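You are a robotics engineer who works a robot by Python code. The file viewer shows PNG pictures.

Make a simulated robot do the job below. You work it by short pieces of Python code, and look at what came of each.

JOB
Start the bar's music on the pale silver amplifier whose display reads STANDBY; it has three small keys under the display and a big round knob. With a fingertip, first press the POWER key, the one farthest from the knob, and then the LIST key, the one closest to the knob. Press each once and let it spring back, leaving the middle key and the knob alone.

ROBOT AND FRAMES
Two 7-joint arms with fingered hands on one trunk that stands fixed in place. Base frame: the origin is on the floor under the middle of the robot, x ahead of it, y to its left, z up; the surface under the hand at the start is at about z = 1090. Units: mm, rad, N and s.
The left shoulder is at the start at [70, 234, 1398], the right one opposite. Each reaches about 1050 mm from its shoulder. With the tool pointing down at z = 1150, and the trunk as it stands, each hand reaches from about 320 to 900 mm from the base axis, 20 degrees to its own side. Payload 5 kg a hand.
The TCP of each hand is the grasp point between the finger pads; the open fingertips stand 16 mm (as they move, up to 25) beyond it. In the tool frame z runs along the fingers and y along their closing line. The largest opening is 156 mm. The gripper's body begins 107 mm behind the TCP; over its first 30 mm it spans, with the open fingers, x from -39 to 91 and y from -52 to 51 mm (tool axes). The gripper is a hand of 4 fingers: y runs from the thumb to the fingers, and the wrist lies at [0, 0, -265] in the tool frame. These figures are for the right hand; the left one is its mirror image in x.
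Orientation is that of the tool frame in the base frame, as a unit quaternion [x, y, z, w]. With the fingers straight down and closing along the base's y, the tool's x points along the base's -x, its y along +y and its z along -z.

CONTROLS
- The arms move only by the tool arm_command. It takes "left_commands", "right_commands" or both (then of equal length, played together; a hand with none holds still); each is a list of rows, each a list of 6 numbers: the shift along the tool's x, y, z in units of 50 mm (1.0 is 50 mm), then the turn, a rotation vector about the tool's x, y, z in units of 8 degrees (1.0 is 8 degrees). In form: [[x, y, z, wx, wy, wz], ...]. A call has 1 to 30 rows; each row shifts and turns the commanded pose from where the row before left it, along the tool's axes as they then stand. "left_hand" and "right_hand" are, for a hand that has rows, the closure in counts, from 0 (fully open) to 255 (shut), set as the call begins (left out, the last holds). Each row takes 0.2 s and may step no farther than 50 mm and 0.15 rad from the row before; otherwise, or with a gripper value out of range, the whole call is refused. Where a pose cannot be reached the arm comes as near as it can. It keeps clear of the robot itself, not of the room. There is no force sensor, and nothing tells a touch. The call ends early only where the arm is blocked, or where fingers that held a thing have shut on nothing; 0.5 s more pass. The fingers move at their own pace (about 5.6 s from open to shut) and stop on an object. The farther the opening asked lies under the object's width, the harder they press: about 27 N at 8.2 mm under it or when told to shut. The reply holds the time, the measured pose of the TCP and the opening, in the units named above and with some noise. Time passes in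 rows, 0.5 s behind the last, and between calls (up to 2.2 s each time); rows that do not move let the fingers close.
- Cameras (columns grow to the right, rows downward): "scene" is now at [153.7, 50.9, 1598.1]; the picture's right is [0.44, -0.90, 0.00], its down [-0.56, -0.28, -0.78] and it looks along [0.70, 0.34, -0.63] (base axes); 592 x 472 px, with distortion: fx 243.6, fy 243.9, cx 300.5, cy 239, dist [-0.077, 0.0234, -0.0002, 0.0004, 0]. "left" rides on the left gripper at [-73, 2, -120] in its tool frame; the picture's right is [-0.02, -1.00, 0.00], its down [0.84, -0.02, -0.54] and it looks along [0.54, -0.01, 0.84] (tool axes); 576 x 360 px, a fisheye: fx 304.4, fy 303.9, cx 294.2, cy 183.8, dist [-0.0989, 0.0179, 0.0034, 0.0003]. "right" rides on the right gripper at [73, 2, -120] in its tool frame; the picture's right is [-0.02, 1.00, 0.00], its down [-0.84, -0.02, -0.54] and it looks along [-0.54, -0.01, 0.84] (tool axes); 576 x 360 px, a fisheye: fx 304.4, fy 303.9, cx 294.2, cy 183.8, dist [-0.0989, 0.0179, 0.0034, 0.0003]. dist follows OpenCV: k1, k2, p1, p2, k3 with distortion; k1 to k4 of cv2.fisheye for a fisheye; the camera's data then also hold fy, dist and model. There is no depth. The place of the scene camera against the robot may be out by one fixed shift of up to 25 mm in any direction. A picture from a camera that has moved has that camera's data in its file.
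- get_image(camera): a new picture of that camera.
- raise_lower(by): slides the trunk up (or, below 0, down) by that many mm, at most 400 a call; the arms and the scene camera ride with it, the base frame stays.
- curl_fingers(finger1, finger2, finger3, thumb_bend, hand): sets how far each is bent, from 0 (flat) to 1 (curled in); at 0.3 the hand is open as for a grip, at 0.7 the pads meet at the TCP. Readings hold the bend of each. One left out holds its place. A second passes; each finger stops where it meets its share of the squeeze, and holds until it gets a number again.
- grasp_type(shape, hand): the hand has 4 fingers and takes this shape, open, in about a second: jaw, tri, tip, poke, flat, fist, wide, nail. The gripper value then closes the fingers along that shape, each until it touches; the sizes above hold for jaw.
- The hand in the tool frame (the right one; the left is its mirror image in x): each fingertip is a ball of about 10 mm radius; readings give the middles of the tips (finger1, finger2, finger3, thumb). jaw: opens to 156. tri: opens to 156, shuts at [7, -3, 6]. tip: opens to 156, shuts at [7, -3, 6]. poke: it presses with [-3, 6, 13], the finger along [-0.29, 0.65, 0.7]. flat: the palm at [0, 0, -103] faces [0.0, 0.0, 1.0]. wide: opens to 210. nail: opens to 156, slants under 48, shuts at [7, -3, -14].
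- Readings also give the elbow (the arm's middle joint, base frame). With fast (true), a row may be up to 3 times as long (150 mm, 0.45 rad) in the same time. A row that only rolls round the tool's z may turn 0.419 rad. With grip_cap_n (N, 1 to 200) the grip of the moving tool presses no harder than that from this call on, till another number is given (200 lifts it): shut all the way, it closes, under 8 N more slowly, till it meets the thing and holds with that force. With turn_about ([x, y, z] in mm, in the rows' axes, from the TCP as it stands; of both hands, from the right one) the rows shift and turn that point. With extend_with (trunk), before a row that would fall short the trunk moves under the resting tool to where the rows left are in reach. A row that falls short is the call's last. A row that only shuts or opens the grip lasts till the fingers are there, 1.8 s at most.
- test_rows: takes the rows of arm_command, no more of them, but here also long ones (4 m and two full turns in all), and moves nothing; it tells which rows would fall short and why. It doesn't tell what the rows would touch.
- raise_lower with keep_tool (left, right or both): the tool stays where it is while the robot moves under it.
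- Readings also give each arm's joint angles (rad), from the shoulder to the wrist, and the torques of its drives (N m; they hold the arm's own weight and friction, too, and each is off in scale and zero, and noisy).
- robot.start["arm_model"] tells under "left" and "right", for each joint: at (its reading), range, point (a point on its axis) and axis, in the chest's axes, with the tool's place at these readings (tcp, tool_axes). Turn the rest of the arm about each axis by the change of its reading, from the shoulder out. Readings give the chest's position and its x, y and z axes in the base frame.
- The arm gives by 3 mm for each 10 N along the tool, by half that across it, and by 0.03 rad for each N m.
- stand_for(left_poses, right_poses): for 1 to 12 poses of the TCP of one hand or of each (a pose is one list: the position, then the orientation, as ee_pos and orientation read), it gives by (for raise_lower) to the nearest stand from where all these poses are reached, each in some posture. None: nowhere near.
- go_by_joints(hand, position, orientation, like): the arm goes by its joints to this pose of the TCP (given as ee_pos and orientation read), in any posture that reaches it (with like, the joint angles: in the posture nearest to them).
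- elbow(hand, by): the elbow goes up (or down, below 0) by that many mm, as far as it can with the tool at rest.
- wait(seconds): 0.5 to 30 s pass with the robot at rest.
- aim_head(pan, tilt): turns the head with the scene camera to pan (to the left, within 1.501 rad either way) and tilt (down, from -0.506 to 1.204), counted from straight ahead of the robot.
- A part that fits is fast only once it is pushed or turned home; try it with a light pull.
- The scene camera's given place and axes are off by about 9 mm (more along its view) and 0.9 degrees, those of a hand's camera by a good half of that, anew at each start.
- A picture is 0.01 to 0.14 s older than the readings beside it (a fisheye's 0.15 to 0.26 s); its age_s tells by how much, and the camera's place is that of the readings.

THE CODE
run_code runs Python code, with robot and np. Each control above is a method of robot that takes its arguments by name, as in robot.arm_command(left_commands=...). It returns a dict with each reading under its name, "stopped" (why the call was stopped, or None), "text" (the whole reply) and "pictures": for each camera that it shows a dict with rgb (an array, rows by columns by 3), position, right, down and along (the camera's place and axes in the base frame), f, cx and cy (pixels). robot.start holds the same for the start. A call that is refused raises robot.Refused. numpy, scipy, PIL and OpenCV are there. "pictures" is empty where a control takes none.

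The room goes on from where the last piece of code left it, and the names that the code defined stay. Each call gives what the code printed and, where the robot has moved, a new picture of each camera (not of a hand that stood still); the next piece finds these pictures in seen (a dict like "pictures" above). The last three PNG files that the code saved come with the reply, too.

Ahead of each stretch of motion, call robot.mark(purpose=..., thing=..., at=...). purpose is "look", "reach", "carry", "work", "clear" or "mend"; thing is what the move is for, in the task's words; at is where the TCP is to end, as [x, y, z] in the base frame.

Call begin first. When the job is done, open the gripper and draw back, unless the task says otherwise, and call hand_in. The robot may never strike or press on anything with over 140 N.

Request:
begin()

```text
The code runs in /workdir/runs/start0.
clock: 0.0
left_ee_pos: [458.3, 588.2, 1324.4]
left_orientation: [0.0, 1.0, 0.0, 0.001]
left_finger_gap: 155.8
left_shape: jaw
left_bend: [0.3, 0.3, 0.3, 0.3]
left_fingertips: [[-21.4, 87.4, 6.0], [22.4, 88.2, 5.9], [21.9, -87.5, 5.4], [-21.4, -88.3, 6.3]]
left_joint angles: [0.562, 1.88, -0.375, 1.56, -1.307, 1.775, -1.695]
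left_joint torques: [11.62, 19.22, 14.12, -1.97, 1.19, 0.03, -0.06]
left_elbow: [42.8, 573.6, 1492.5]
right_ee_pos: [530.9, 62.9, 1322.7]
right_orientation: [-0.001, 1.0, 0.0, 0.0]
right_finger_gap: 155.9
right_shape: jaw
right_bend: [0.3, 0.3, 0.3, 0.3]
right_fingertips: [[21.4, 86.7, 6.0], [-22.0, 86.6, 6.0], [-22.0, -87.4, 7.0], [22.3, -86.5, 6.1]]
right_joint angles: [1.55, 0.314, -1.115, 1.824, 1.67, -2.011, -0.044]
right_joint torques: [36.04, 3.75, 15.3, 2.92, -1.23, 0.06, 0.42]
right_elbow: [413.7, -314.9, 1404.9]
trunk travel left (down, up): [-784.0, 156.0]
chest position: [0.9, 1.1, 1398.1]
chest axes: [[1.0, 0.0, -0.0001], [0.0, 1.0, -0.0002], [0.0001, 0.0002, 1.0]]
head pan, tilt: [0.454, 0.679]
at 0 s; pictures: scene, right, left
```

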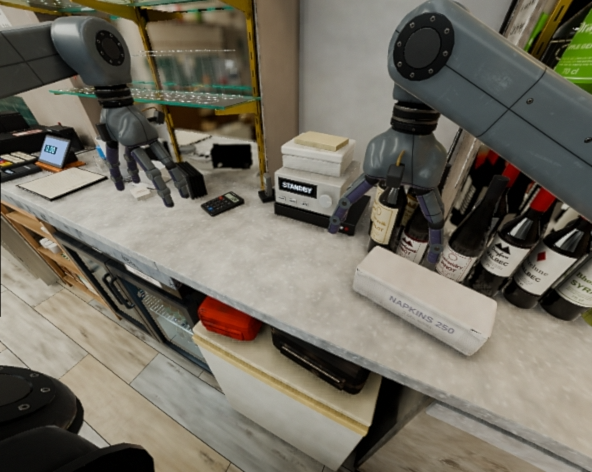

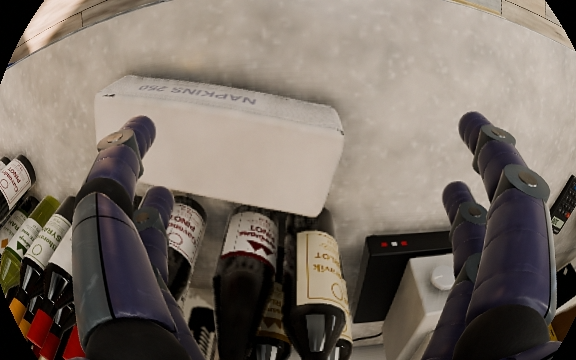

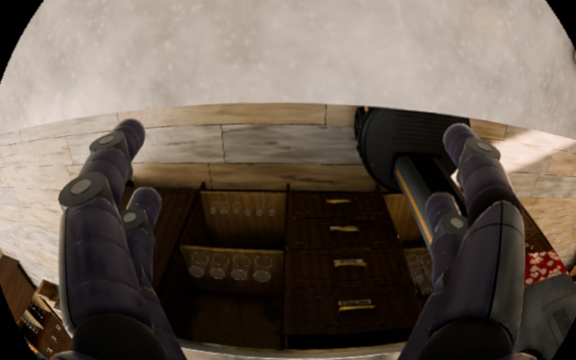

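```python
from PIL import Image
import cv2
s=robot.start
print(s.keys())
for k,p in s['pictures'].items():
    print(k,{a:b for a,b in p.items() if a!='rgb'})
print(s['arm_model'])
r=robot.get_image(camera='scene')
p=r['pictures']['scene']
Image.fromarray(p['rgb']).crop((255,115,385,245)).resize((1040,1040),Image.BICUBIC).save('a.png')
Image.fromarray(p['rgb']).resize((1184,944),Image.BICUBIC).save('b.png')
```

```text
dict_keys(['stopped', 'text', 'clock', 'left_ee_pos', 'left_orientation', 'left_finger_gap', 'left_shape', 'left_bend', 'left_fingertips', 'left_joint angles', 'left_joint torques', 'left_elbow', 'right_ee_pos', 'right_orientation', 'right_finger_gap', 'right_shape', 'right_bend', 'right_fingertips', 'right_joint angles', 'right_joint torques', 'right_elbow', 'trunk travel left (down, up)', 'chest position', 'chest axes', 'head pan, tilt', 'pictures', 'arm_model'])
scene {'position': array([ 153.7,   50.9, 1598.1]), 'right': array([ 4.388e-01, -8.986e-01,  2.000e-04]), 'down': array([-0.5645, -0.2758, -0.778 ]), 'along': array([ 0.6992,  0.3413, -0.6282]), 'f': 243.6, 'cx': 300.5, 'cy': 239.0, 'fy': 243.9, 'dist': array([-0.077 ,  0.0234, -0.0002,  0.0004,  0.    ]), 'model': 'radial', 'age_s': 0.015}
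right {'position': array([ 458.7,   64.6, 1442.1]), 'right': array([ 2.430e-02,  9.997e-01, -6.000e-04]), 'down': array([ 0.8383, -0.02  ,  0.5448]), 'along': array([ 0.5446, -0.0137, -0.8386]), 'f': 304.4, 'cx': 294.2, 'cy': 183.8, 'fy': 303.9, 'dist': array([-0.0989,  0.0179,  0.0034,  0.0003]), 'model': 'fisheye', 'age_s': 0.217}
left {'position': array([ 533.2,  589.3, 1443.6]), 'right': array([ 2.460e-02, -9.997e-01,  5.000e-04]), 'down': array([-0.8384, -0.0203,  0.5446]), 'along': array([-0.5445, -0.0139, -0.8387]), 'f': 304.4, 'cx': 294.2, 'cy': 183.8, 'fy': 303.9, 'dist': array([-0.0989,  0.0179,  0.0034,  0.0003]), 'model': 'fisheye', 'age_s': 0.253}
{'left': {'at': [0.562, 1.87972, -0.37559, 1.56032, -1.30725, 1.77483, -1.69524], 'range': [[-1.15192, 2.96706], [-0.40143, 2.56563], [-2.56563, 2.56563], [0.03491, 2.51327], [-2.86234, 2.86234], [-2.00713, 2.00713], [-3.00197, 3.00197]], 'point': [[69.8, 156.7, 0.1], [69.8, 233.3, 0.1], [52.7, 333.7, 27.3], [44.8, 571.7, 97.2], [170.6, 619.3, 133.0], [458.2, 586.9, 191.2], [458.2, 586.9, 136.2]], 'axis': [[0.0, -1.0, -0.0002], [0.8461, -0.0001, 0.533], [0.162, -0.9526, -0.2574], [0.1619, 0.283, -0.9453], [-0.9717, -0.1214, -0.2028], [-0.124, 0.9923, 0.0002], [-0.0001, -0.0002, 1.0]], 'slides': [False, False, False, False, False, False, False], 'tcp': [458.2, 587.0, -73.4], 'tool_axes': [[-1.0, 0.0001, -0.0001], [0.0001, 1.0, 0.0002], [0.0001, 0.0002, -1.0]]}, 'right': {'at': [1.54985, 0.31486, -1.11509, 1.82439, 1.67011, -2.0101, -0.04451], 'range': [[-1.15192, 2.96706], [-0.40143, 2.56563], [-2.56563, 2.56563], [0.03491, 2.51327], [-2.86234, 2.86234], [-2.00713, 2.00713], [-3.00197, 3.00197]], 'point': [[69.8, -157.3, 0.1], [69.8, -233.9, 0.0], [170.0, -266.6, -2.1], [413.3, -314.7, 7.3], [451.2, -195.3, 67.8], [530.4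, 61.6, 190.1], [530.4, 61.6, 135.1]], 'axis': [[0.0, -1.0, -0.0002], [-0.0209, 0.0002, -0.9998], [0.9506, -0.3097, -0.0199], [-0.1175, -0.4187, 0.9005], [0.0396, 0.9041, 0.4255], [0.999, -0.0437, 0.0], [0.0, 0.0003, -1.0]], 'slides': [False, False, False, False, False, False, False], 'tcp': [530.4, 61.6, -74.6], 'tool_axes': [[-1.0, -0.0007, 0.0], [-0.0007, 1.0, 0.0003], [0.0, 0.0003, -1.0]]}}
at 0 s; pictures: a.png, b.png
```

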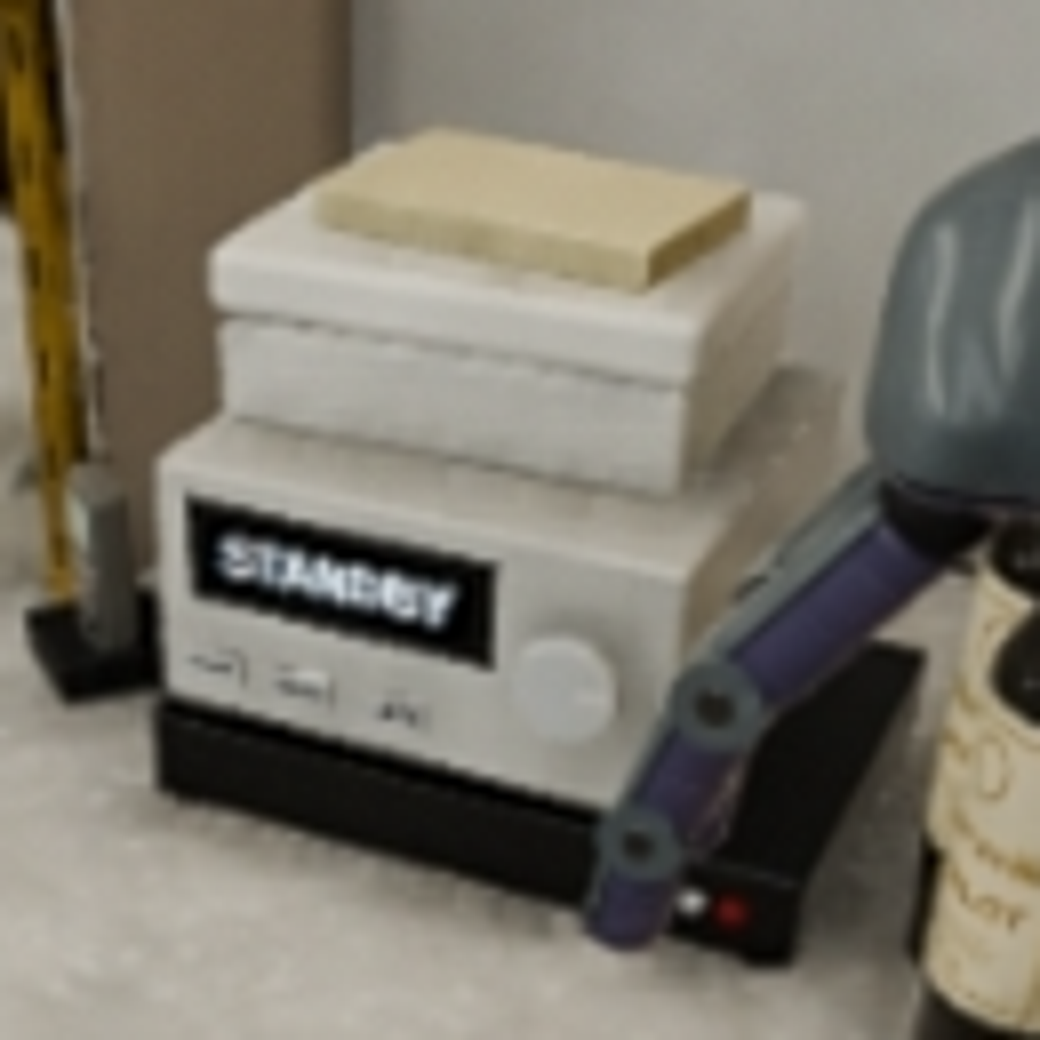

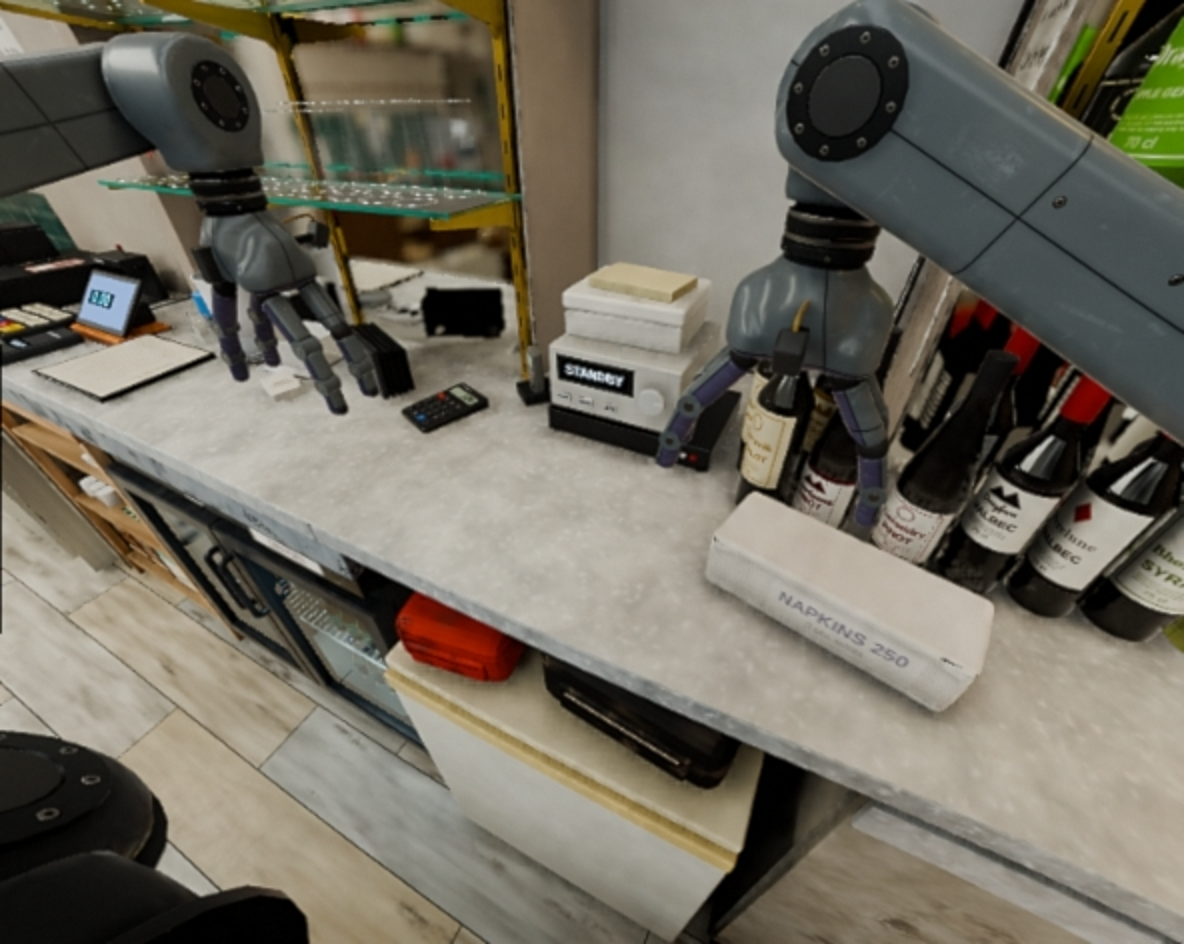

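```python
from scipy.spatial.transform import Rotation as R
np.set_printoptions(precision=3,suppress=True)
def KD(p): return np.array([[p['f'],0,p['cx']],[0,p['fy'],p['cy']],[0,0,1.]]),np.array(p['dist'],float)
def axes(p): return np.stack([p['right'],p['down'],p['along']],1)
def ray(p,u,v):
    K,D=KD(p); pt=np.array([[[u,v]]],float)
    n=(cv2.fisheye.undistortPoints(pt,K,D) if p['model']=='fisheye' else cv2.undistortPoints(pt,K,D))[0,0]
    d=axes(p)@np.array([n[0],n[1],1]); return d/np.linalg.norm(d)
def proj(p,X):
    K,D=KD(p); X=np.atleast_2d(np.array(X,float)); c=((X-p['position'])@axes(p)).reshape(-1,1,3)
    f=cv2.fisheye.projectPoints if p['model']=='fisheye' else cv2.projectPoints
    return f(c,np.zeros(3),np.zeros(3),K,D)[0].reshape(-1,2)
def onz(p,u,v,z):
    d=ray(p,u,v); return p['position']+d*(z-p['position'][2])/d[2]
def tri(obs):
    A=np.zeros((3,3));b=np.zeros(3)
    for p,u,v in obs:
        d=ray(p,u,v);M=np.eye(3)-np.outer(d,d);A+=M;b+=M@p['position']
    X=np.linalg.solve(A,b)
    return X,[np.round(proj(p,X)[0]-[u,v],1) for p,u,v in obs]
def avg(cam,n=6):
    ps=[robot.get_image(camera=cam)['pictures'][cam] for i in range(n)]
    p=dict(ps[-1]); p['rgb']=np.mean([q['rgb'] for q in ps],0).round().astype(np.uint8)
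    for k in ['position','right','down','along']: p[k]=np.mean([q[k] for q in ps],0)
    return p
def crop(p,box,k,name):
    Image.fromarray(p['rgb']).crop(box).resize(((box[2]-box[0])*k,(box[3]-box[1])*k),Image.BICUBIC).save(name)
S0=avg('scene');R0=avg('right')
crop(S0,(265,155,365,245),10,'a.png')
crop(R0,(330,200,530,360),6,'b.png')
for n,(x,y) in dict(bl=(160,795),br=(790,965)).items():
    print(n,onz(S0,255+x/8-.5,115+y/8-.5,1090))
for uv in [(353,287),(470,355),(207,216),(244,203),(200,291),(400,381),(50,214)]:
    print(uv,onz(S0,*uv,1090))
```

```text
bl [ 812.567  482.872 1090.   ]
br [ 816.74   175.051 1090.   ]
(353, 287) [ 597.029  110.523 1090.   ]
(470, 355) [ 522.625 -174.62  1090.   ]
(207, 216) [ 687.954  708.228 1090.   ]
(244, 203) [ 828.149  637.462 1090.   ]
(200, 291) [ 404.074  470.729 1090.   ]
(400, 381) [ 405.656  -44.085 1090.   ]
(50, 214) [ 415.76 1316.46 1090.  ]
at 0 s; pictures: a.png, b.png
```

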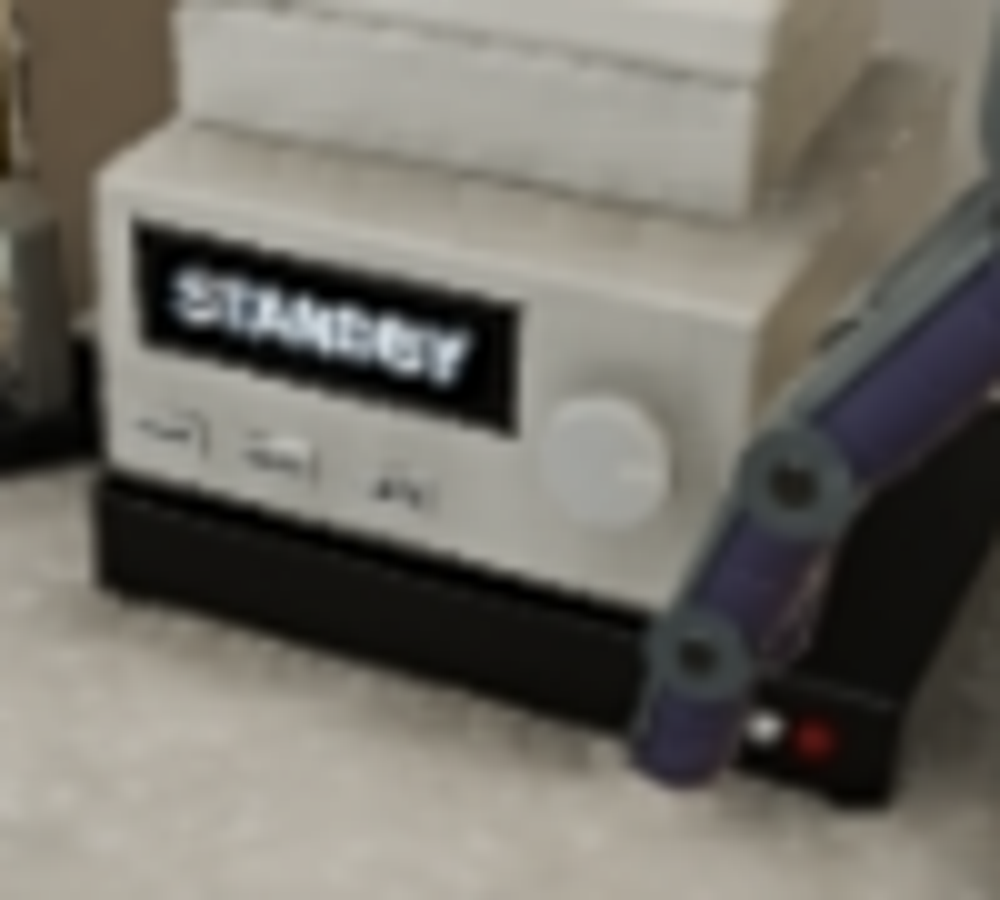

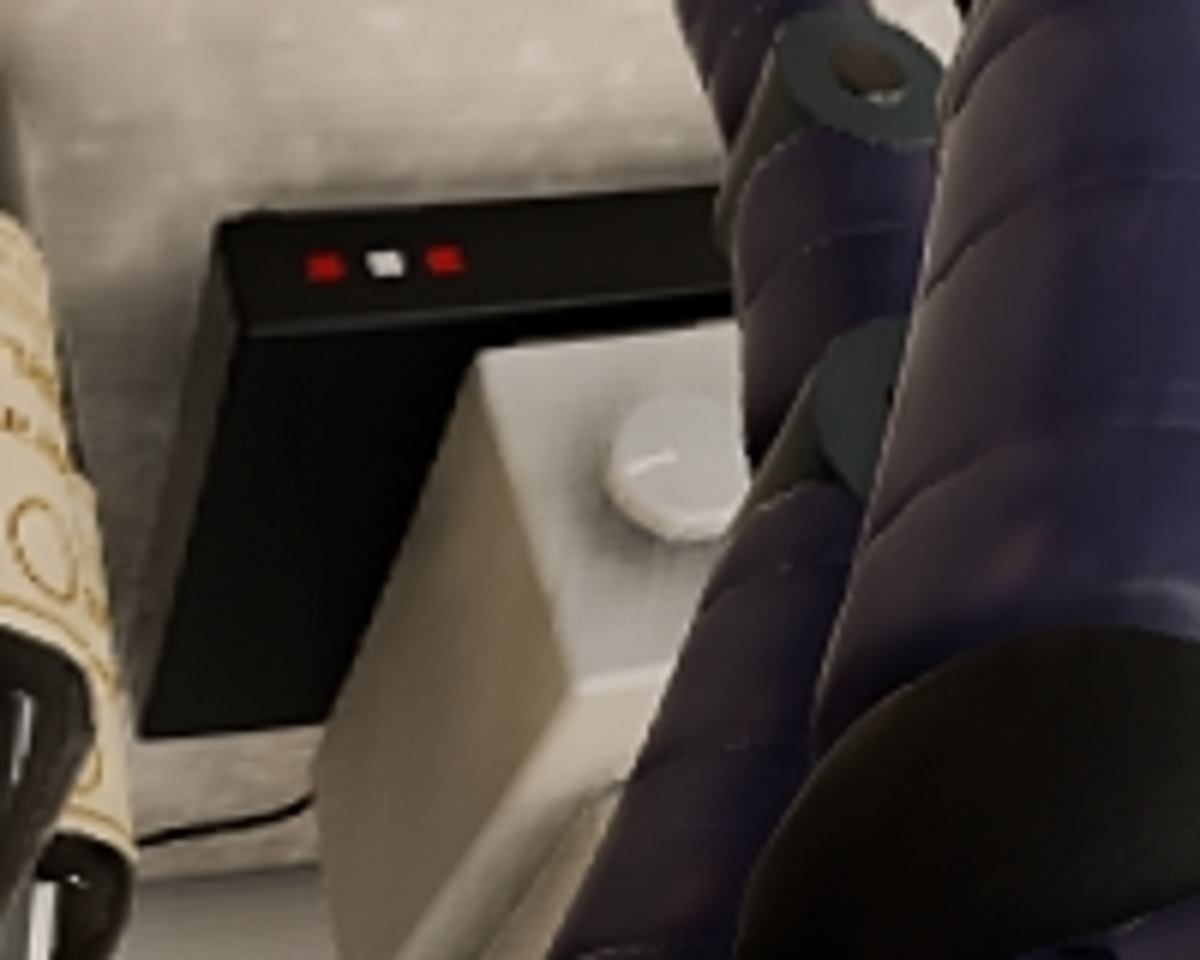

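```python
def cs(x,y): return (S0,265+x/10-.5,155+y/10-.5)
def cr(x,y): return (R0,330+x/6-.5,200+y/6-.5)
print('red',tri([cs(814,738),cr(325,267)]))
print('white',tri([cs(765,727),cr(386,264)]))
print('knob',tri([cs(600,464),cr(682,460)]))
print('top right',tri([cs(755,322),cr(572,688)]))
print('blk top right',tri([cs(897,705),cr(243,335)]))
print('blk bot right',tri([cs(886,800),cr(222,220)]), onz(*cr(222,218),1090))
def onx(p,u,v,x):
    d=ray(p,u,v); return p['position']+d*(x-p['position'][0])/d[0]
for x in (790,810,830):
    print(x,[onx(*cs(*k),x) for k in [(172,432),(280,458),(400,488),(100,180),(755,322),(110,470)]])
```

```text
red (array([ 748.96 ,  184.615, 1156.438]), [array([0.9, 1.1]), array([2.6, 1.4])])
white (array([ 755.426,  202.277, 1150.66 ]), [array([0.8, 1. ]), array([2.3, 1.5])])
knob (array([ 774.994,  270.147, 1212.277]), [array([0.4, 2.2]), array([2.2, 3.7])])
top right (array([ 801.51 ,  234.872, 1256.252]), [array([-0. ,  2.3]), array([1.3, 4.3])])
blk top right (array([ 747.177,  160.728, 1177.641]), [array([1., 1.]), array([2.9, 1.4])])
blk bot right (array([ 731.491,  156.848, 1155.555]), [array([0.9, 0.7]), array([2.4, 0.9])]) [ 790.809  173.496 1090.   ]
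790 [array([ 790.   ,  433.536, 1183.308]), array([ 790.   ,  391.622, 1183.606]), array([ 790.   ,  346.778, 1183.552]), array([ 790.   ,  455.847, 1271.079]), array([ 790.   ,  232.217, 1269.778]), array([ 790.   ,  459.861, 1161.664])]
810 [array([ 810.   ,  445.563, 1170.271]), array([ 810.   ,  402.332, 1170.578]), array([ 810.   ,  356.078, 1170.522]), array([ 810.   ,  468.575, 1260.8  ]), array([ 810.   ,  237.917, 1259.459]), array([ 810.   ,  472.715, 1147.946])]
830 [array([ 830.   ,  457.59 , 1157.233]), array([ 830.   ,  413.041, 1157.549]), array([ 830.   ,  365.378, 1157.492]), array([ 830.   ,  481.303, 1250.521]), array([ 830.   ,  243.616, 1249.139]), array([ 830.   ,  485.569, 1134.228])]
at 0 s; pictures: none, as the robot has not moved
```

```python
print('post',onz(S0,264,192,1090), onz(S0,266,203,1090))
for x in (830,860):
    c=onx(S0,260,98,x);print('shelf back',c,'front',onz(S0,215,109,c[2]),'far',onz(S0,50,92,c[2]))
robot.mark(purpose='reach',thing='POWER key',at=[730,445,1185])
r=robot.grasp_type(shape='poke',hand='left')
print(r['text'])
p=robot.get_image(camera='scene')['pictures']['scene']
crop(p,(70,70,230,230),6,'a.png')
```

```text
post [ 943.481  614.687 1090.   ] [ 867.215  555.84  1090.   ]
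shelf back [ 830.     515.155 1480.642] front [ 649.875  527.997 1480.642] far [ 687.09  1436.152 1480.642]
shelf back [ 860.     535.749 1475.432] front [ 671.885  549.161 1475.432] far [ 710.751 1497.6   1475.432]
clock: 1.6
left_ee_pos: [458.3, 588.2, 1324.5]
left_orientation: [0.0, 1.0, 0.0, 0.001]
left_finger_gap: 0.1
left_shape: poke
left_bend: [0.79, 0.8, 0.81, 0.32]
left_fingertips: [[-21.9, 12.3, -34.9], [21.7, 11.8, -35.0], [22.1, -10.7, -37.2], [-1.0, -1.2, 5.2]]
left_joint angles: [0.562, 1.88, -0.375, 1.56, -1.307, 1.775, -1.695]
left_joint torques: [11.56, 19.18, 13.93, -1.79, 1.19, -0.01, -0.03]
left_elbow: [42.8, 573.6, 1492.5]
right_ee_pos: [530.9, 62.8, 1322.7]
right_orientation: [-0.001, 1.0, 0.0, 0.0]
right_finger_gap: 155.9
right_shape: jaw
right_bend: [0.3, 0.3, 0.3, 0.3]
right_fingertips: [[21.4, 86.7, 6.0], [-22.0, 86.6, 6.0], [-22.0, -87.4, 7.0], [22.3, -86.5, 6.1]]
right_joint angles: [1.55, 0.314, -1.115, 1.824, 1.67, -2.011, -0.044]
right_joint torques: [35.54, 4.01, 15.79, 3.61, -0.97, 0.36, 0.59]
right_elbow: [413.7, -314.9, 1404.9]
trunk travel left (down, up): [-784.0, 156.0]
chest position: [0.9, 1.1, 1398.1]
chest axes: [[1.0, 0.0, -0.0001], [0.0, 1.0, -0.0002], [0.0001, 0.0002, 1.0]]
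head pan, tilt: [0.454, 0.679]
at 2 s; pictures: scene, left, a.png
```

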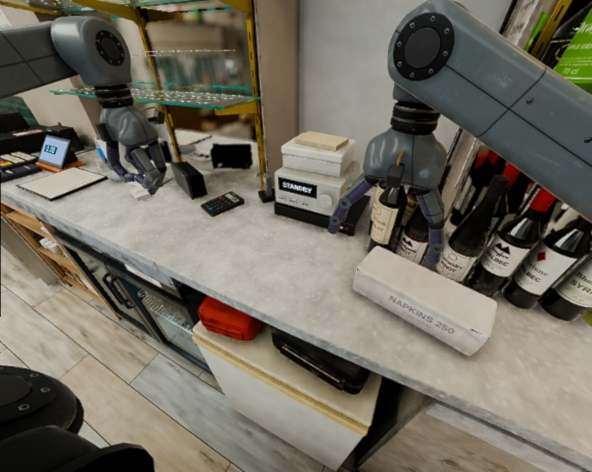

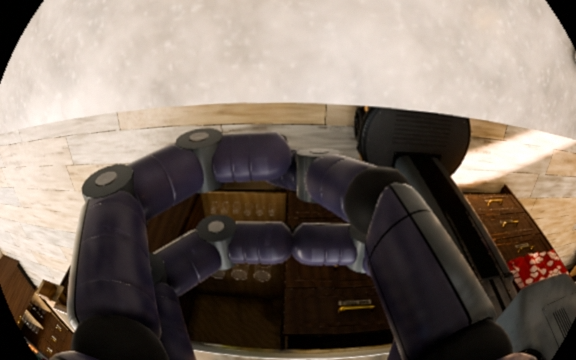

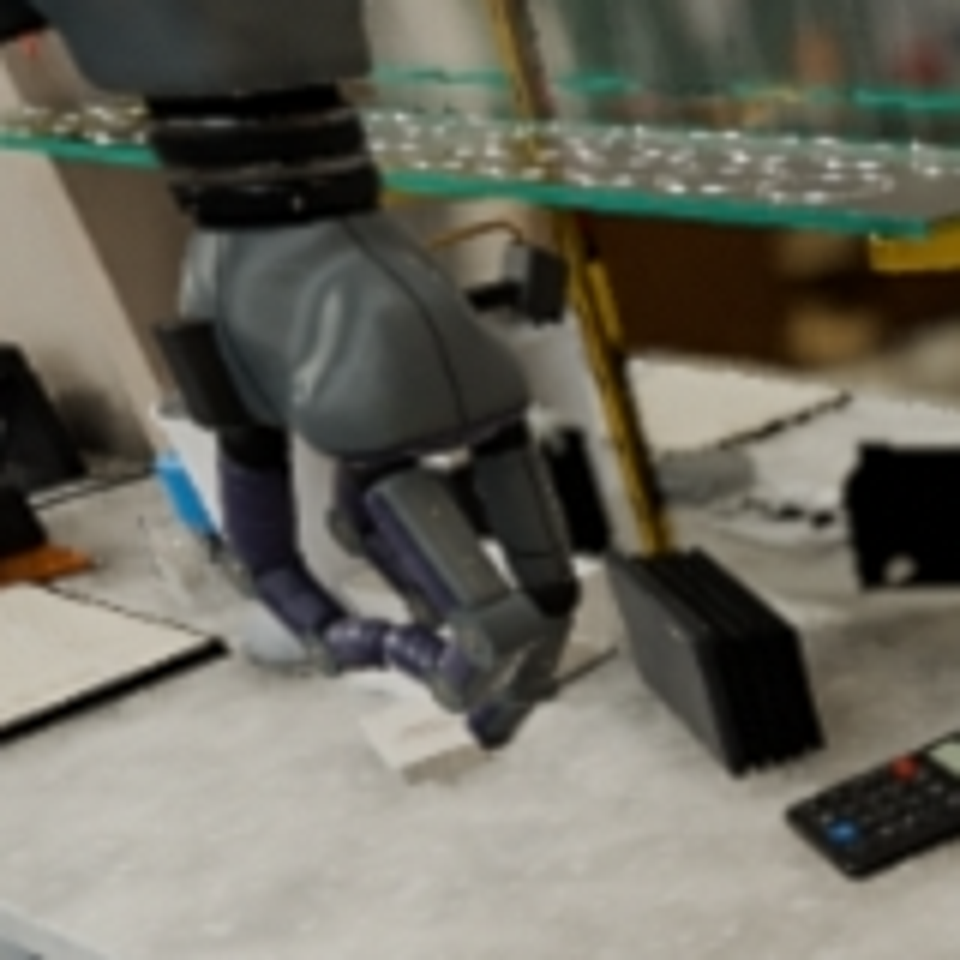

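```python
L=avg('left',3)
def pose(r,h='left'): return np.array(r[h+'_ee_pos'],float),R.from_quat(r[h+'_orientation'])
P,Q=pose(r)
tips=np.array(r['left_fingertips'])
uv=proj(L,P+Q.apply(tips));print(uv)
box=(170,100,430,290);k=4
im=np.array(Image.fromarray(L['rgb']).crop(box).resize(((box[2]-box[0])*k,(box[3]-box[1])*k),Image.BICUBIC))
im=(255*(im/255.)**0.6).astype(np.uint8)
for (u,v),t in zip(uv,tips):
    d=np.linalg.norm(P+Q.apply(t)-L['position'])
    cv2.circle(im,(int((u+.5-box[0])*k),int((v+.5-box[1])*k)),int(304*10/d*k),(0,255,0),1)
Image.fromarray(im).save('a.png')
print(robot.get_image(camera='left')['text'])
```

```text
[[255.732 178.71 ]
 [262.738 266.793]
 [316.493 272.291]
 [294.904 171.575]]
taken
at 2 s; pictures: a.png
```

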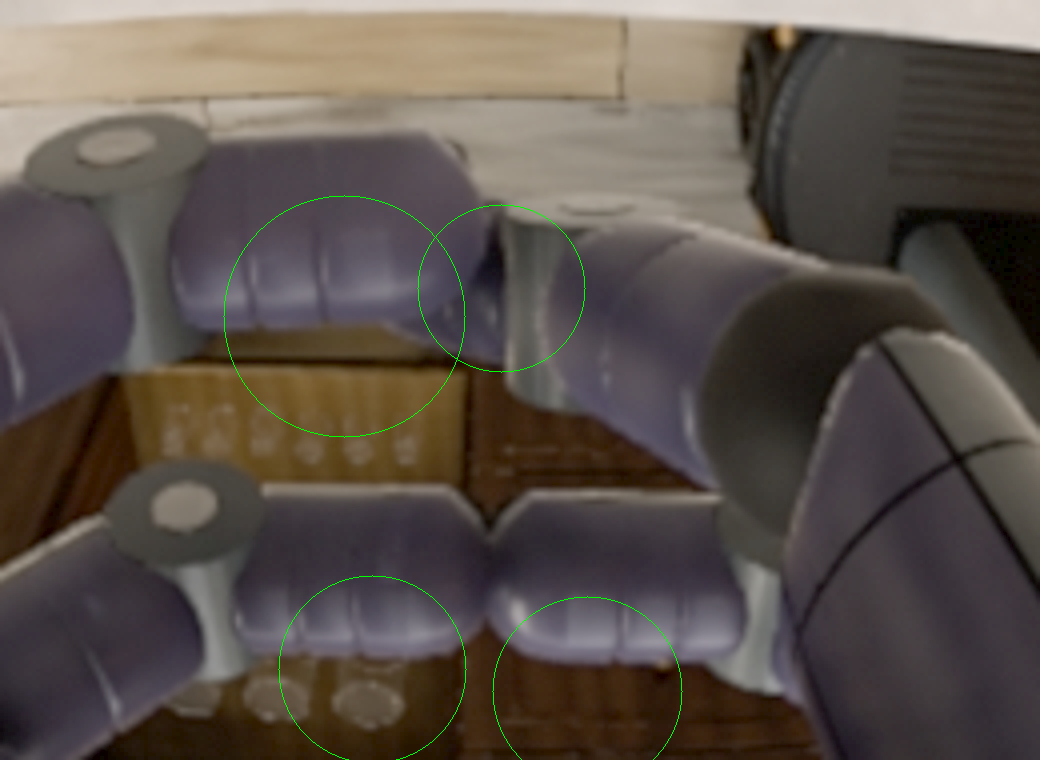

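```python
def overlay(p,pts,box,k,name,rad=10,g=0.6):
    im=np.array(Image.fromarray(p['rgb']).crop(box).resize(((box[2]-box[0])*k,(box[3]-box[1])*k),Image.BICUBIC))
    im=np.ascontiguousarray((255*(im/255.)**g).astype(np.uint8))
    for X in np.atleast_2d(pts):
        d=X-p['position'];d/=np.linalg.norm(d);a=np.cross(d,[0.1,0.2,1]);a/=np.linalg.norm(a);b=np.cross(d,a)
        th=np.linspace(0,2*np.pi,40);c=X+rad*(np.outer(np.cos(th),a)+np.outer(np.sin(th),b))
        uv=(proj(p,c)+.5-box[:2])*k
        cv2.polylines(im,[uv.round().astype(np.int32)],True,(0,255,0),1)
    Image.fromarray(im).save(name)
P0,Q0=pose(s)
L0=s['pictures']['left']
T0=P0+Q0.apply(s['left_fingertips'])
overlay(L0,T0,(50,100,210,260),6,'a.png')
overlay(L0,T0,(390,100,550,260),6,'b.png')
S1=avg('scene',4)
overlay(S1,P+Q.apply(tips),(100,140,180,210),12,'c.png')
print(Q.inv().apply(L['position']-P))
```

```text
[ -75.038    1.    -118.95 ]
at 2 s; pictures: a.png, b.png, c.png
```

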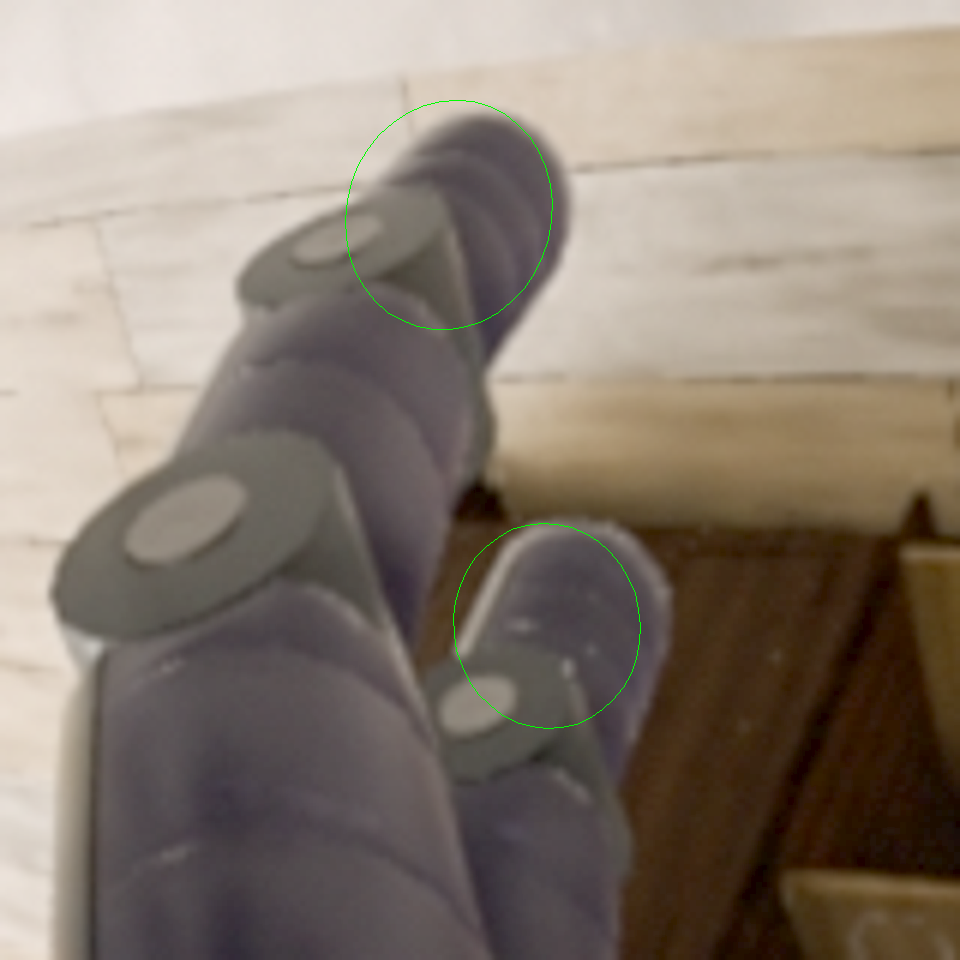

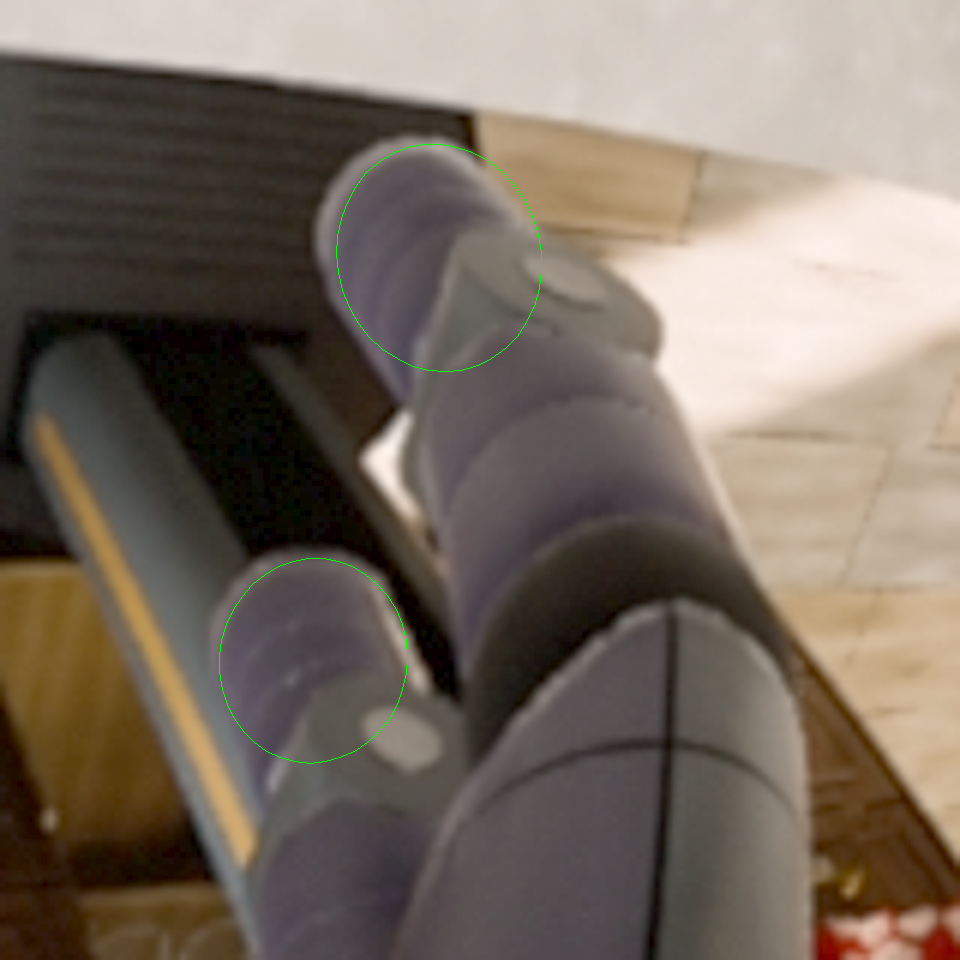

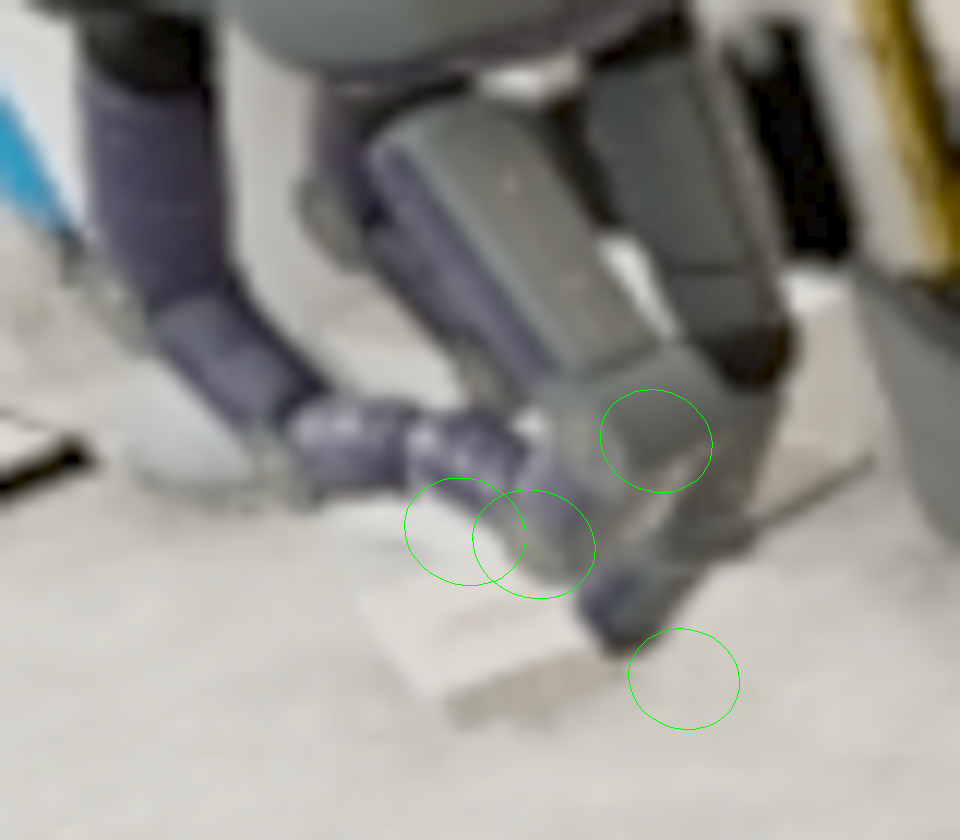

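```python
from scipy.spatial.transform import Slerp
def ori(pitch,yaw):
    a=np.radians(pitch)
    z=np.array([np.cos(a),0,-np.sin(a)]);y=np.array([0,1.,0]);x=np.cross(y,z)
    return R.from_euler('z',yaw,degrees=True)*R.from_matrix(np.stack([x,y,z],1))
def rows_to(P,Q,P1,Q1,n,ease=True):
    t=np.linspace(0,1,n+1)
    if ease: t=0.5*t+0.5*(3*t**2-2*t**3)
    sl=Slerp([0,1],R.concatenate([Q,Q1]));rows=[]
    for a,b in zip(t[:-1],t[1:]):
        qa,qb=sl(a),sl(min(b,1))
        rows.append([float(v) for v in np.r_[qa.inv().apply((np.array(P1)-P)*(b-a))/50,(qa.inv()*qb).as_rotvec(degrees=True)/8]])
    return rows
M=s['arm_model']['left']
def fk(q):
    Rr=np.eye(3);t=np.zeros(3);pts=[];ax=[]
    for i in range(7):
        p=Rr@M['point'][i]+t;a=Rr@M['axis'][i];pts.append(p);ax.append(a)
        Ri=R.from_rotvec(a/np.linalg.norm(a)*(q[i]-M['at'][i])).as_matrix()
        Rr=Ri@Rr;t=Ri@(t-p)+p
    c=np.array(s['chest position'])
    return Rr@M['tcp']+t+c,R.from_matrix(Rr@np.array(M['tool_axes']).T),np.array(pts)+c,np.array(ax)
def jac(q):
    X,_,pts,ax=fk(q);return np.vstack([np.cross(ax,X-pts).T/1000,ax.T])
def sim(q,P,Q,rows):
    q=np.array(q,float)
    for w in rows:
        P=P+Q.apply(np.array(w[:3])*50);Q=Q*R.from_rotvec(np.array(w[3:])*8,degrees=True)
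        for i in range(10):
            X,O,_,_=fk(q);e=np.r_[(P-X)/1000,(Q*O.inv()).as_rotvec()];J=jac(q)
            q+=J.T@np.linalg.solve(J@J.T+1e-4*np.eye(6),e)
    return q,P,Q
for pit,yaw in [(18,-12),(15,-5),(20,0),(15,-20)]:
    Q1=ori(pit,yaw);rows=rows_to(P,Q,[650,440,1180],Q1,14)
    q,Pn,Qn=sim(r['left_joint angles'],P,Q,rows)
    print(pit,yaw,q,fk(q)[2][3],np.linalg.svd(jac(q))[1][-1])
    for tgt in ([780,425,1165],[780,340,1165]):
        q,Pn,Qn=sim(q,Pn,Qn,rows_to(Pn,Qn,tgt,Q1,6));print('   ',q,fk(q)[2][3],np.linalg.svd(jac(q))[1][-1])
    print(robot.test_rows(left_commands=rows+rows_to(np.array([650,440,1180.]),Q1,[780,425,1165],Q1,6)+rows_to(np.array([780,425,1165.]),Q1,[780,340,1165],Q1,4))['text'])
```

```text
18 -12 [ 1.981  1.906 -2.348  1.99  -0.904  0.037 -2.535] [  -6.038  573.911 1339.851] 0.0601211188948743
    [ 3.633  1.741 -3.981  1.656 -0.81  -0.016 -2.515] [ 129.564  576.563 1334.738] 0.029591791030663336
    [ 4.174  1.772 -4.609  1.827 -0.415 -0.276 -2.85 ] [ 160.132  572.238 1348.84 ] 0.0772159367839777
left hand would fall short: row 17, 18, 19 (row 17: joint 3 at its end (1 is at the shoulder); short by 12.0 mm and 0.0 rad; another posture of the arm reaches the last pose; with extend_with the robot looks for a place from which the rows are in reach)
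left fingertips at the last pose, as now bent (base frame): [[757.0, 357.0, 1196.0], [743.0, 359.0, 1154.0], [736.0, 336.0, 1155.0], [784.0, 337.0, 1163.0]]
15 -5 [ 1.601  1.837 -1.815  2.143 -2.879  0.24  -0.336] [   9.11   581.783 1388.51 ] 0.07181618757431624
    [ 1.667  1.432 -1.897  1.822 -3.034  0.298 -0.078] [ 150.665  578.15  1395.443] 0.07877848936630742
    [ 1.632  1.328 -1.866  1.927 -3.077  0.503 -0.006] [ 185.877  568.01  1395.846] 0.13122831197351983
every row is in reach
left fingertips at the last pose, as now bent (base frame): [[753.0, 355.0, 1194.0], [741.0, 355.0, 1152.0], [737.0, 331.0, 1152.0], [785.0, 338.0, 1163.0]]
20 0 [ 1.139  1.799 -1.351  2.173 -2.791  0.394 -0.275] [  29.72   583.917 1425.075] 0.09760085239161269
    [ 1.143  1.423 -1.3    1.794 -2.659  0.417 -0.487] [ 149.978  577.307 1371.821] 0.10592494519647816
    [ 1.127  1.314 -1.269  1.902 -2.797  0.62  -0.361] [ 182.89   566.342 1355.845] 0.15692187313937433
every row is in reach
left fingertips at the last pose, as now bent (base frame): [[754.0, 352.0, 1197.0], [739.0, 351.0, 1155.0], [737.0, 327.0, 1156.0], [785.0, 338.0, 1163.0]]
15 -20 [ 2.174  1.968 -2.544  1.974 -0.339  0.175 -3.226] [ -11.746  565.637 1308.507] 0.09792021812047114
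    [ 3.335  1.84  -3.663  1.665 -0.139  0.113 -3.339] [ 119.698  568.776 1296.434] 0.06684941477906305
    [ 3.469  1.887 -3.824  1.792 -0.178 -0.075 -3.322] [ 136.364  561.948 1284.336] 0.07540083695160761
left hand would fall short: row 15, 16, 17, 18, 19, 20, 24 (row 15: joint 3, 7 at its end (1 is at the shoulder); short by 17.0 mm and 0.0 rad; another posture of the arm reaches the last pose; with extend_with the robot looks for a place from which the rows are in reach)
left fingertips at the last pose, as now bent (base frame): [[758.0, 361.0, 1194.0], [747.0, 364.0, 1152.0], [737.0, 342.0, 1153.0], [784.0, 337.0, 1164.0]]
at 2 s; pictures: scene
```

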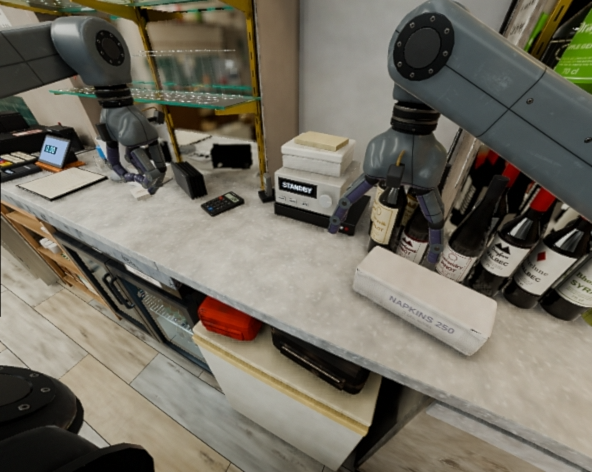

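```python
Q1=ori(22,0)*R.from_euler('z',45,degrees=True)
print(Q1.as_matrix(),Q1.apply([.29,.65,.7]))
A=np.array([650,440,1185.])
rows=rows_to(P,Q,A,Q1,14)
t=robot.test_rows(left_commands=rows+rows_to(A,Q1,[790,425,1160],Q1,6)+rows_to(np.array([790,425,1160.]),Q1,[790,335,1160],Q1,4))['text'];print(t)
print(np.max(np.linalg.norm(np.array(rows)[:,3:],axis=1))*8/57.3)
if 'every row is in reach' in t and Q1.apply([.29,.65,.7])[0]>0.7:
    robot.mark(purpose='reach',thing='POWER key',at=A.tolist())
    r=robot.arm_command(left_commands=rows);print(r['text'])
    Pc=A.copy()
    L1=avg('left',5);S1=avg('scene',4);r1=r
    crop(L1,(120,0,470,220),3,'a.png')
```

```text
[[-0.265  0.265  0.927]
 [ 0.707  0.707 -0.   ]
 [-0.656  0.656 -0.375]] [ 0.744  0.665 -0.026]
every row is in reach
left fingertips at the last pose, as now bent (base frame): [[767.0, 328.0, 1195.0], [755.0, 358.0, 1166.0], [747.0, 341.0, 1151.0], [795.0, 333.0, 1157.0]]
0.12403695293193129
clock: 5.2
left_ee_pos: [649.5, 439.8, 1183.1]
left_orientation: [0.318, 0.767, 0.213, 0.515]
left_finger_gap: 0.1
left_shape: poke
left_bend: [0.8, 0.81, 0.81, 0.3]
left_fingertips: [[-22.1, 13.7, -38.8], [22.7, 12.8, -40.2], [22.2, -13.0, -39.8], [0.3, 0.1, 6.7]]
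left_joint angles: [0.939, 1.81, -1.141, 2.155, -2.672, 0.389, -1.124]
left_joint torques: [11.97, 10.99, 14.12, 1.33, -0.05, -0.5, -0.05]
left_elbow: [35.1, 581.2, 1441.3]
right_ee_pos: [531.2, 63.0, 1322.5]
right_orientation: [-0.001, 1.0, 0.0, 0.0]
right_finger_gap: 155.9
right_shape: jaw
right_bend: [0.3, 0.3, 0.3, 0.3]
right_fingertips: [[21.4, 86.7, 6.0], [-22.0, 86.6, 6.0], [-22.0, -87.4, 7.0], [22.3, -86.5, 6.1]]
right_joint angles: [1.55, 0.314, -1.115, 1.824, 1.67, -2.011, -0.045]
right_joint torques: [35.36, 3.0, 15.68, 3.44, -1.08, 0.43, 0.42]
right_elbow: [413.9, -311.9, 1403.8]
left joints allow a turn about the tool's z of: [2.094, -5.236]
trunk travel left (down, up): [-784.0, 156.0]
chest position: [0.9, 1.0, 1398.1]
chest axes: [[1.0, 0.0, -0.0001], [0.0, 1.0, -0.0001], [0.0001, 0.0001, 1.0]]
head pan, tilt: [0.454, 0.679]
at 5 s; pictures: scene, left, a.png
```

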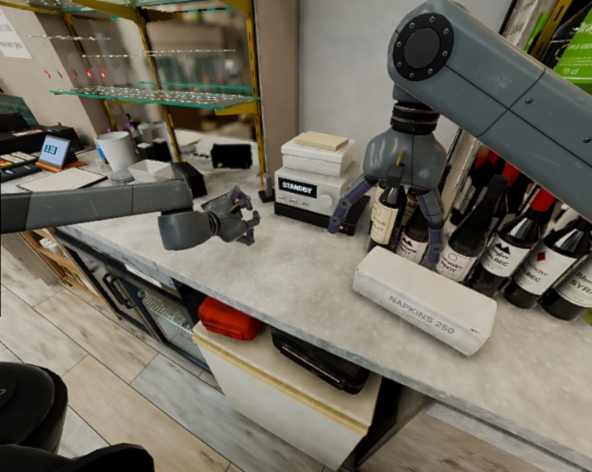

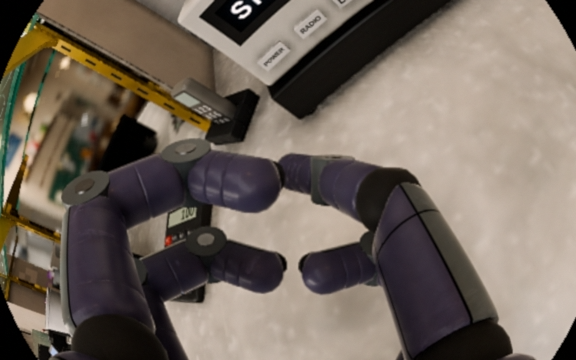

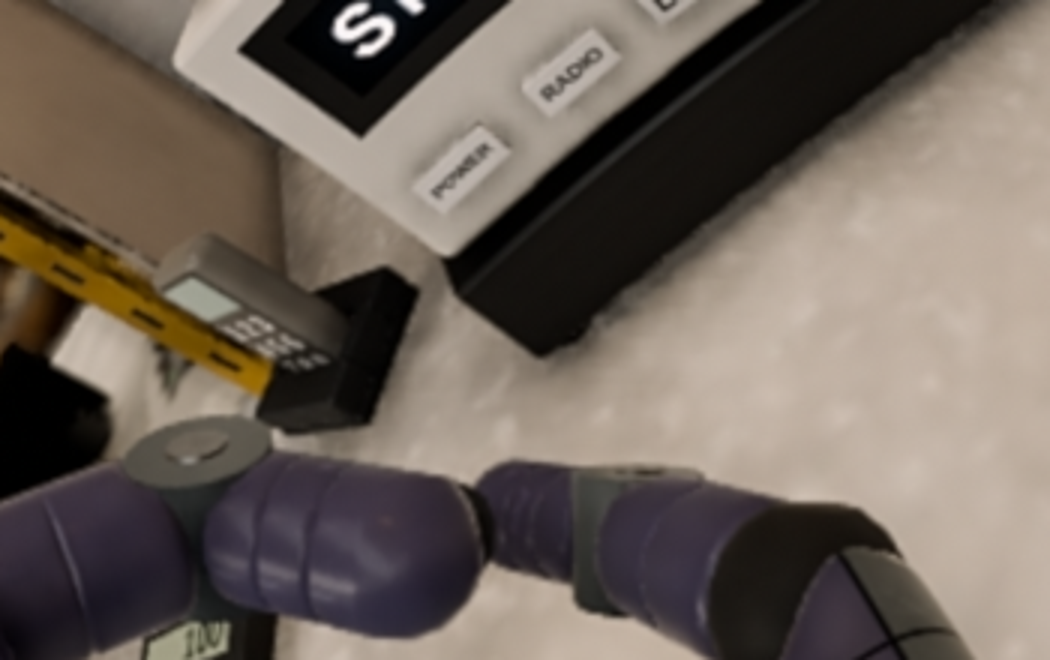

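```python
P,Q=pose(r);T=P+Q.apply(r['left_fingertips'])
overlay(L1,T,(190,120,390,310),5,'a.png')
overlay(S1,T,(210,180,280,255),12,'b.png')
Pr,Qr=pose(r,'right');Tr=Pr+Qr.apply(r['right_fingertips'])
overlay(S1,Tr,(315,190,455,280),8,'c.png')
def cl(x,y): return (L1,120+x/3-.5,y/3-.5)
print('power',tri([cs(172,432),cl(461,171)]))
print('radio',tri([cs(280,458),cl(571,74)]))
print('disp bl',tri([cs(143,343),cl(362,137)]))
print('disp tl',tri([cs(133,217),cl(239,51)]))
print('foot',onz(*cl(575,340),1090),onz(*cl(543,357),1094),onz(*cl(990,3),1094))
```

```text
power (array([ 785.608,  429.885, 1177.902]), [array([0.4, 2.2]), array([-8.3, -3.5])])
radio (array([ 784.416,  388.261, 1178.756]), [array([0.1, 2.2]), array([-8.1, -4.4])])
disp bl (array([ 797.16 ,  444.001, 1202.584]), [array([1. , 2.3]), array([-10.1,  -1.5])])
disp tl (array([ 806.858,  448.467, 1245.248]), [array([1.7, 2. ]), array([-10.2,   1.4])])
foot [ 794.495  447.746 1090.   ] [ 793.779  459.31  1094.   ] [ 794.148  248.322 1094.   ]
at 5 s; pictures: a.png, b.png, c.png
```

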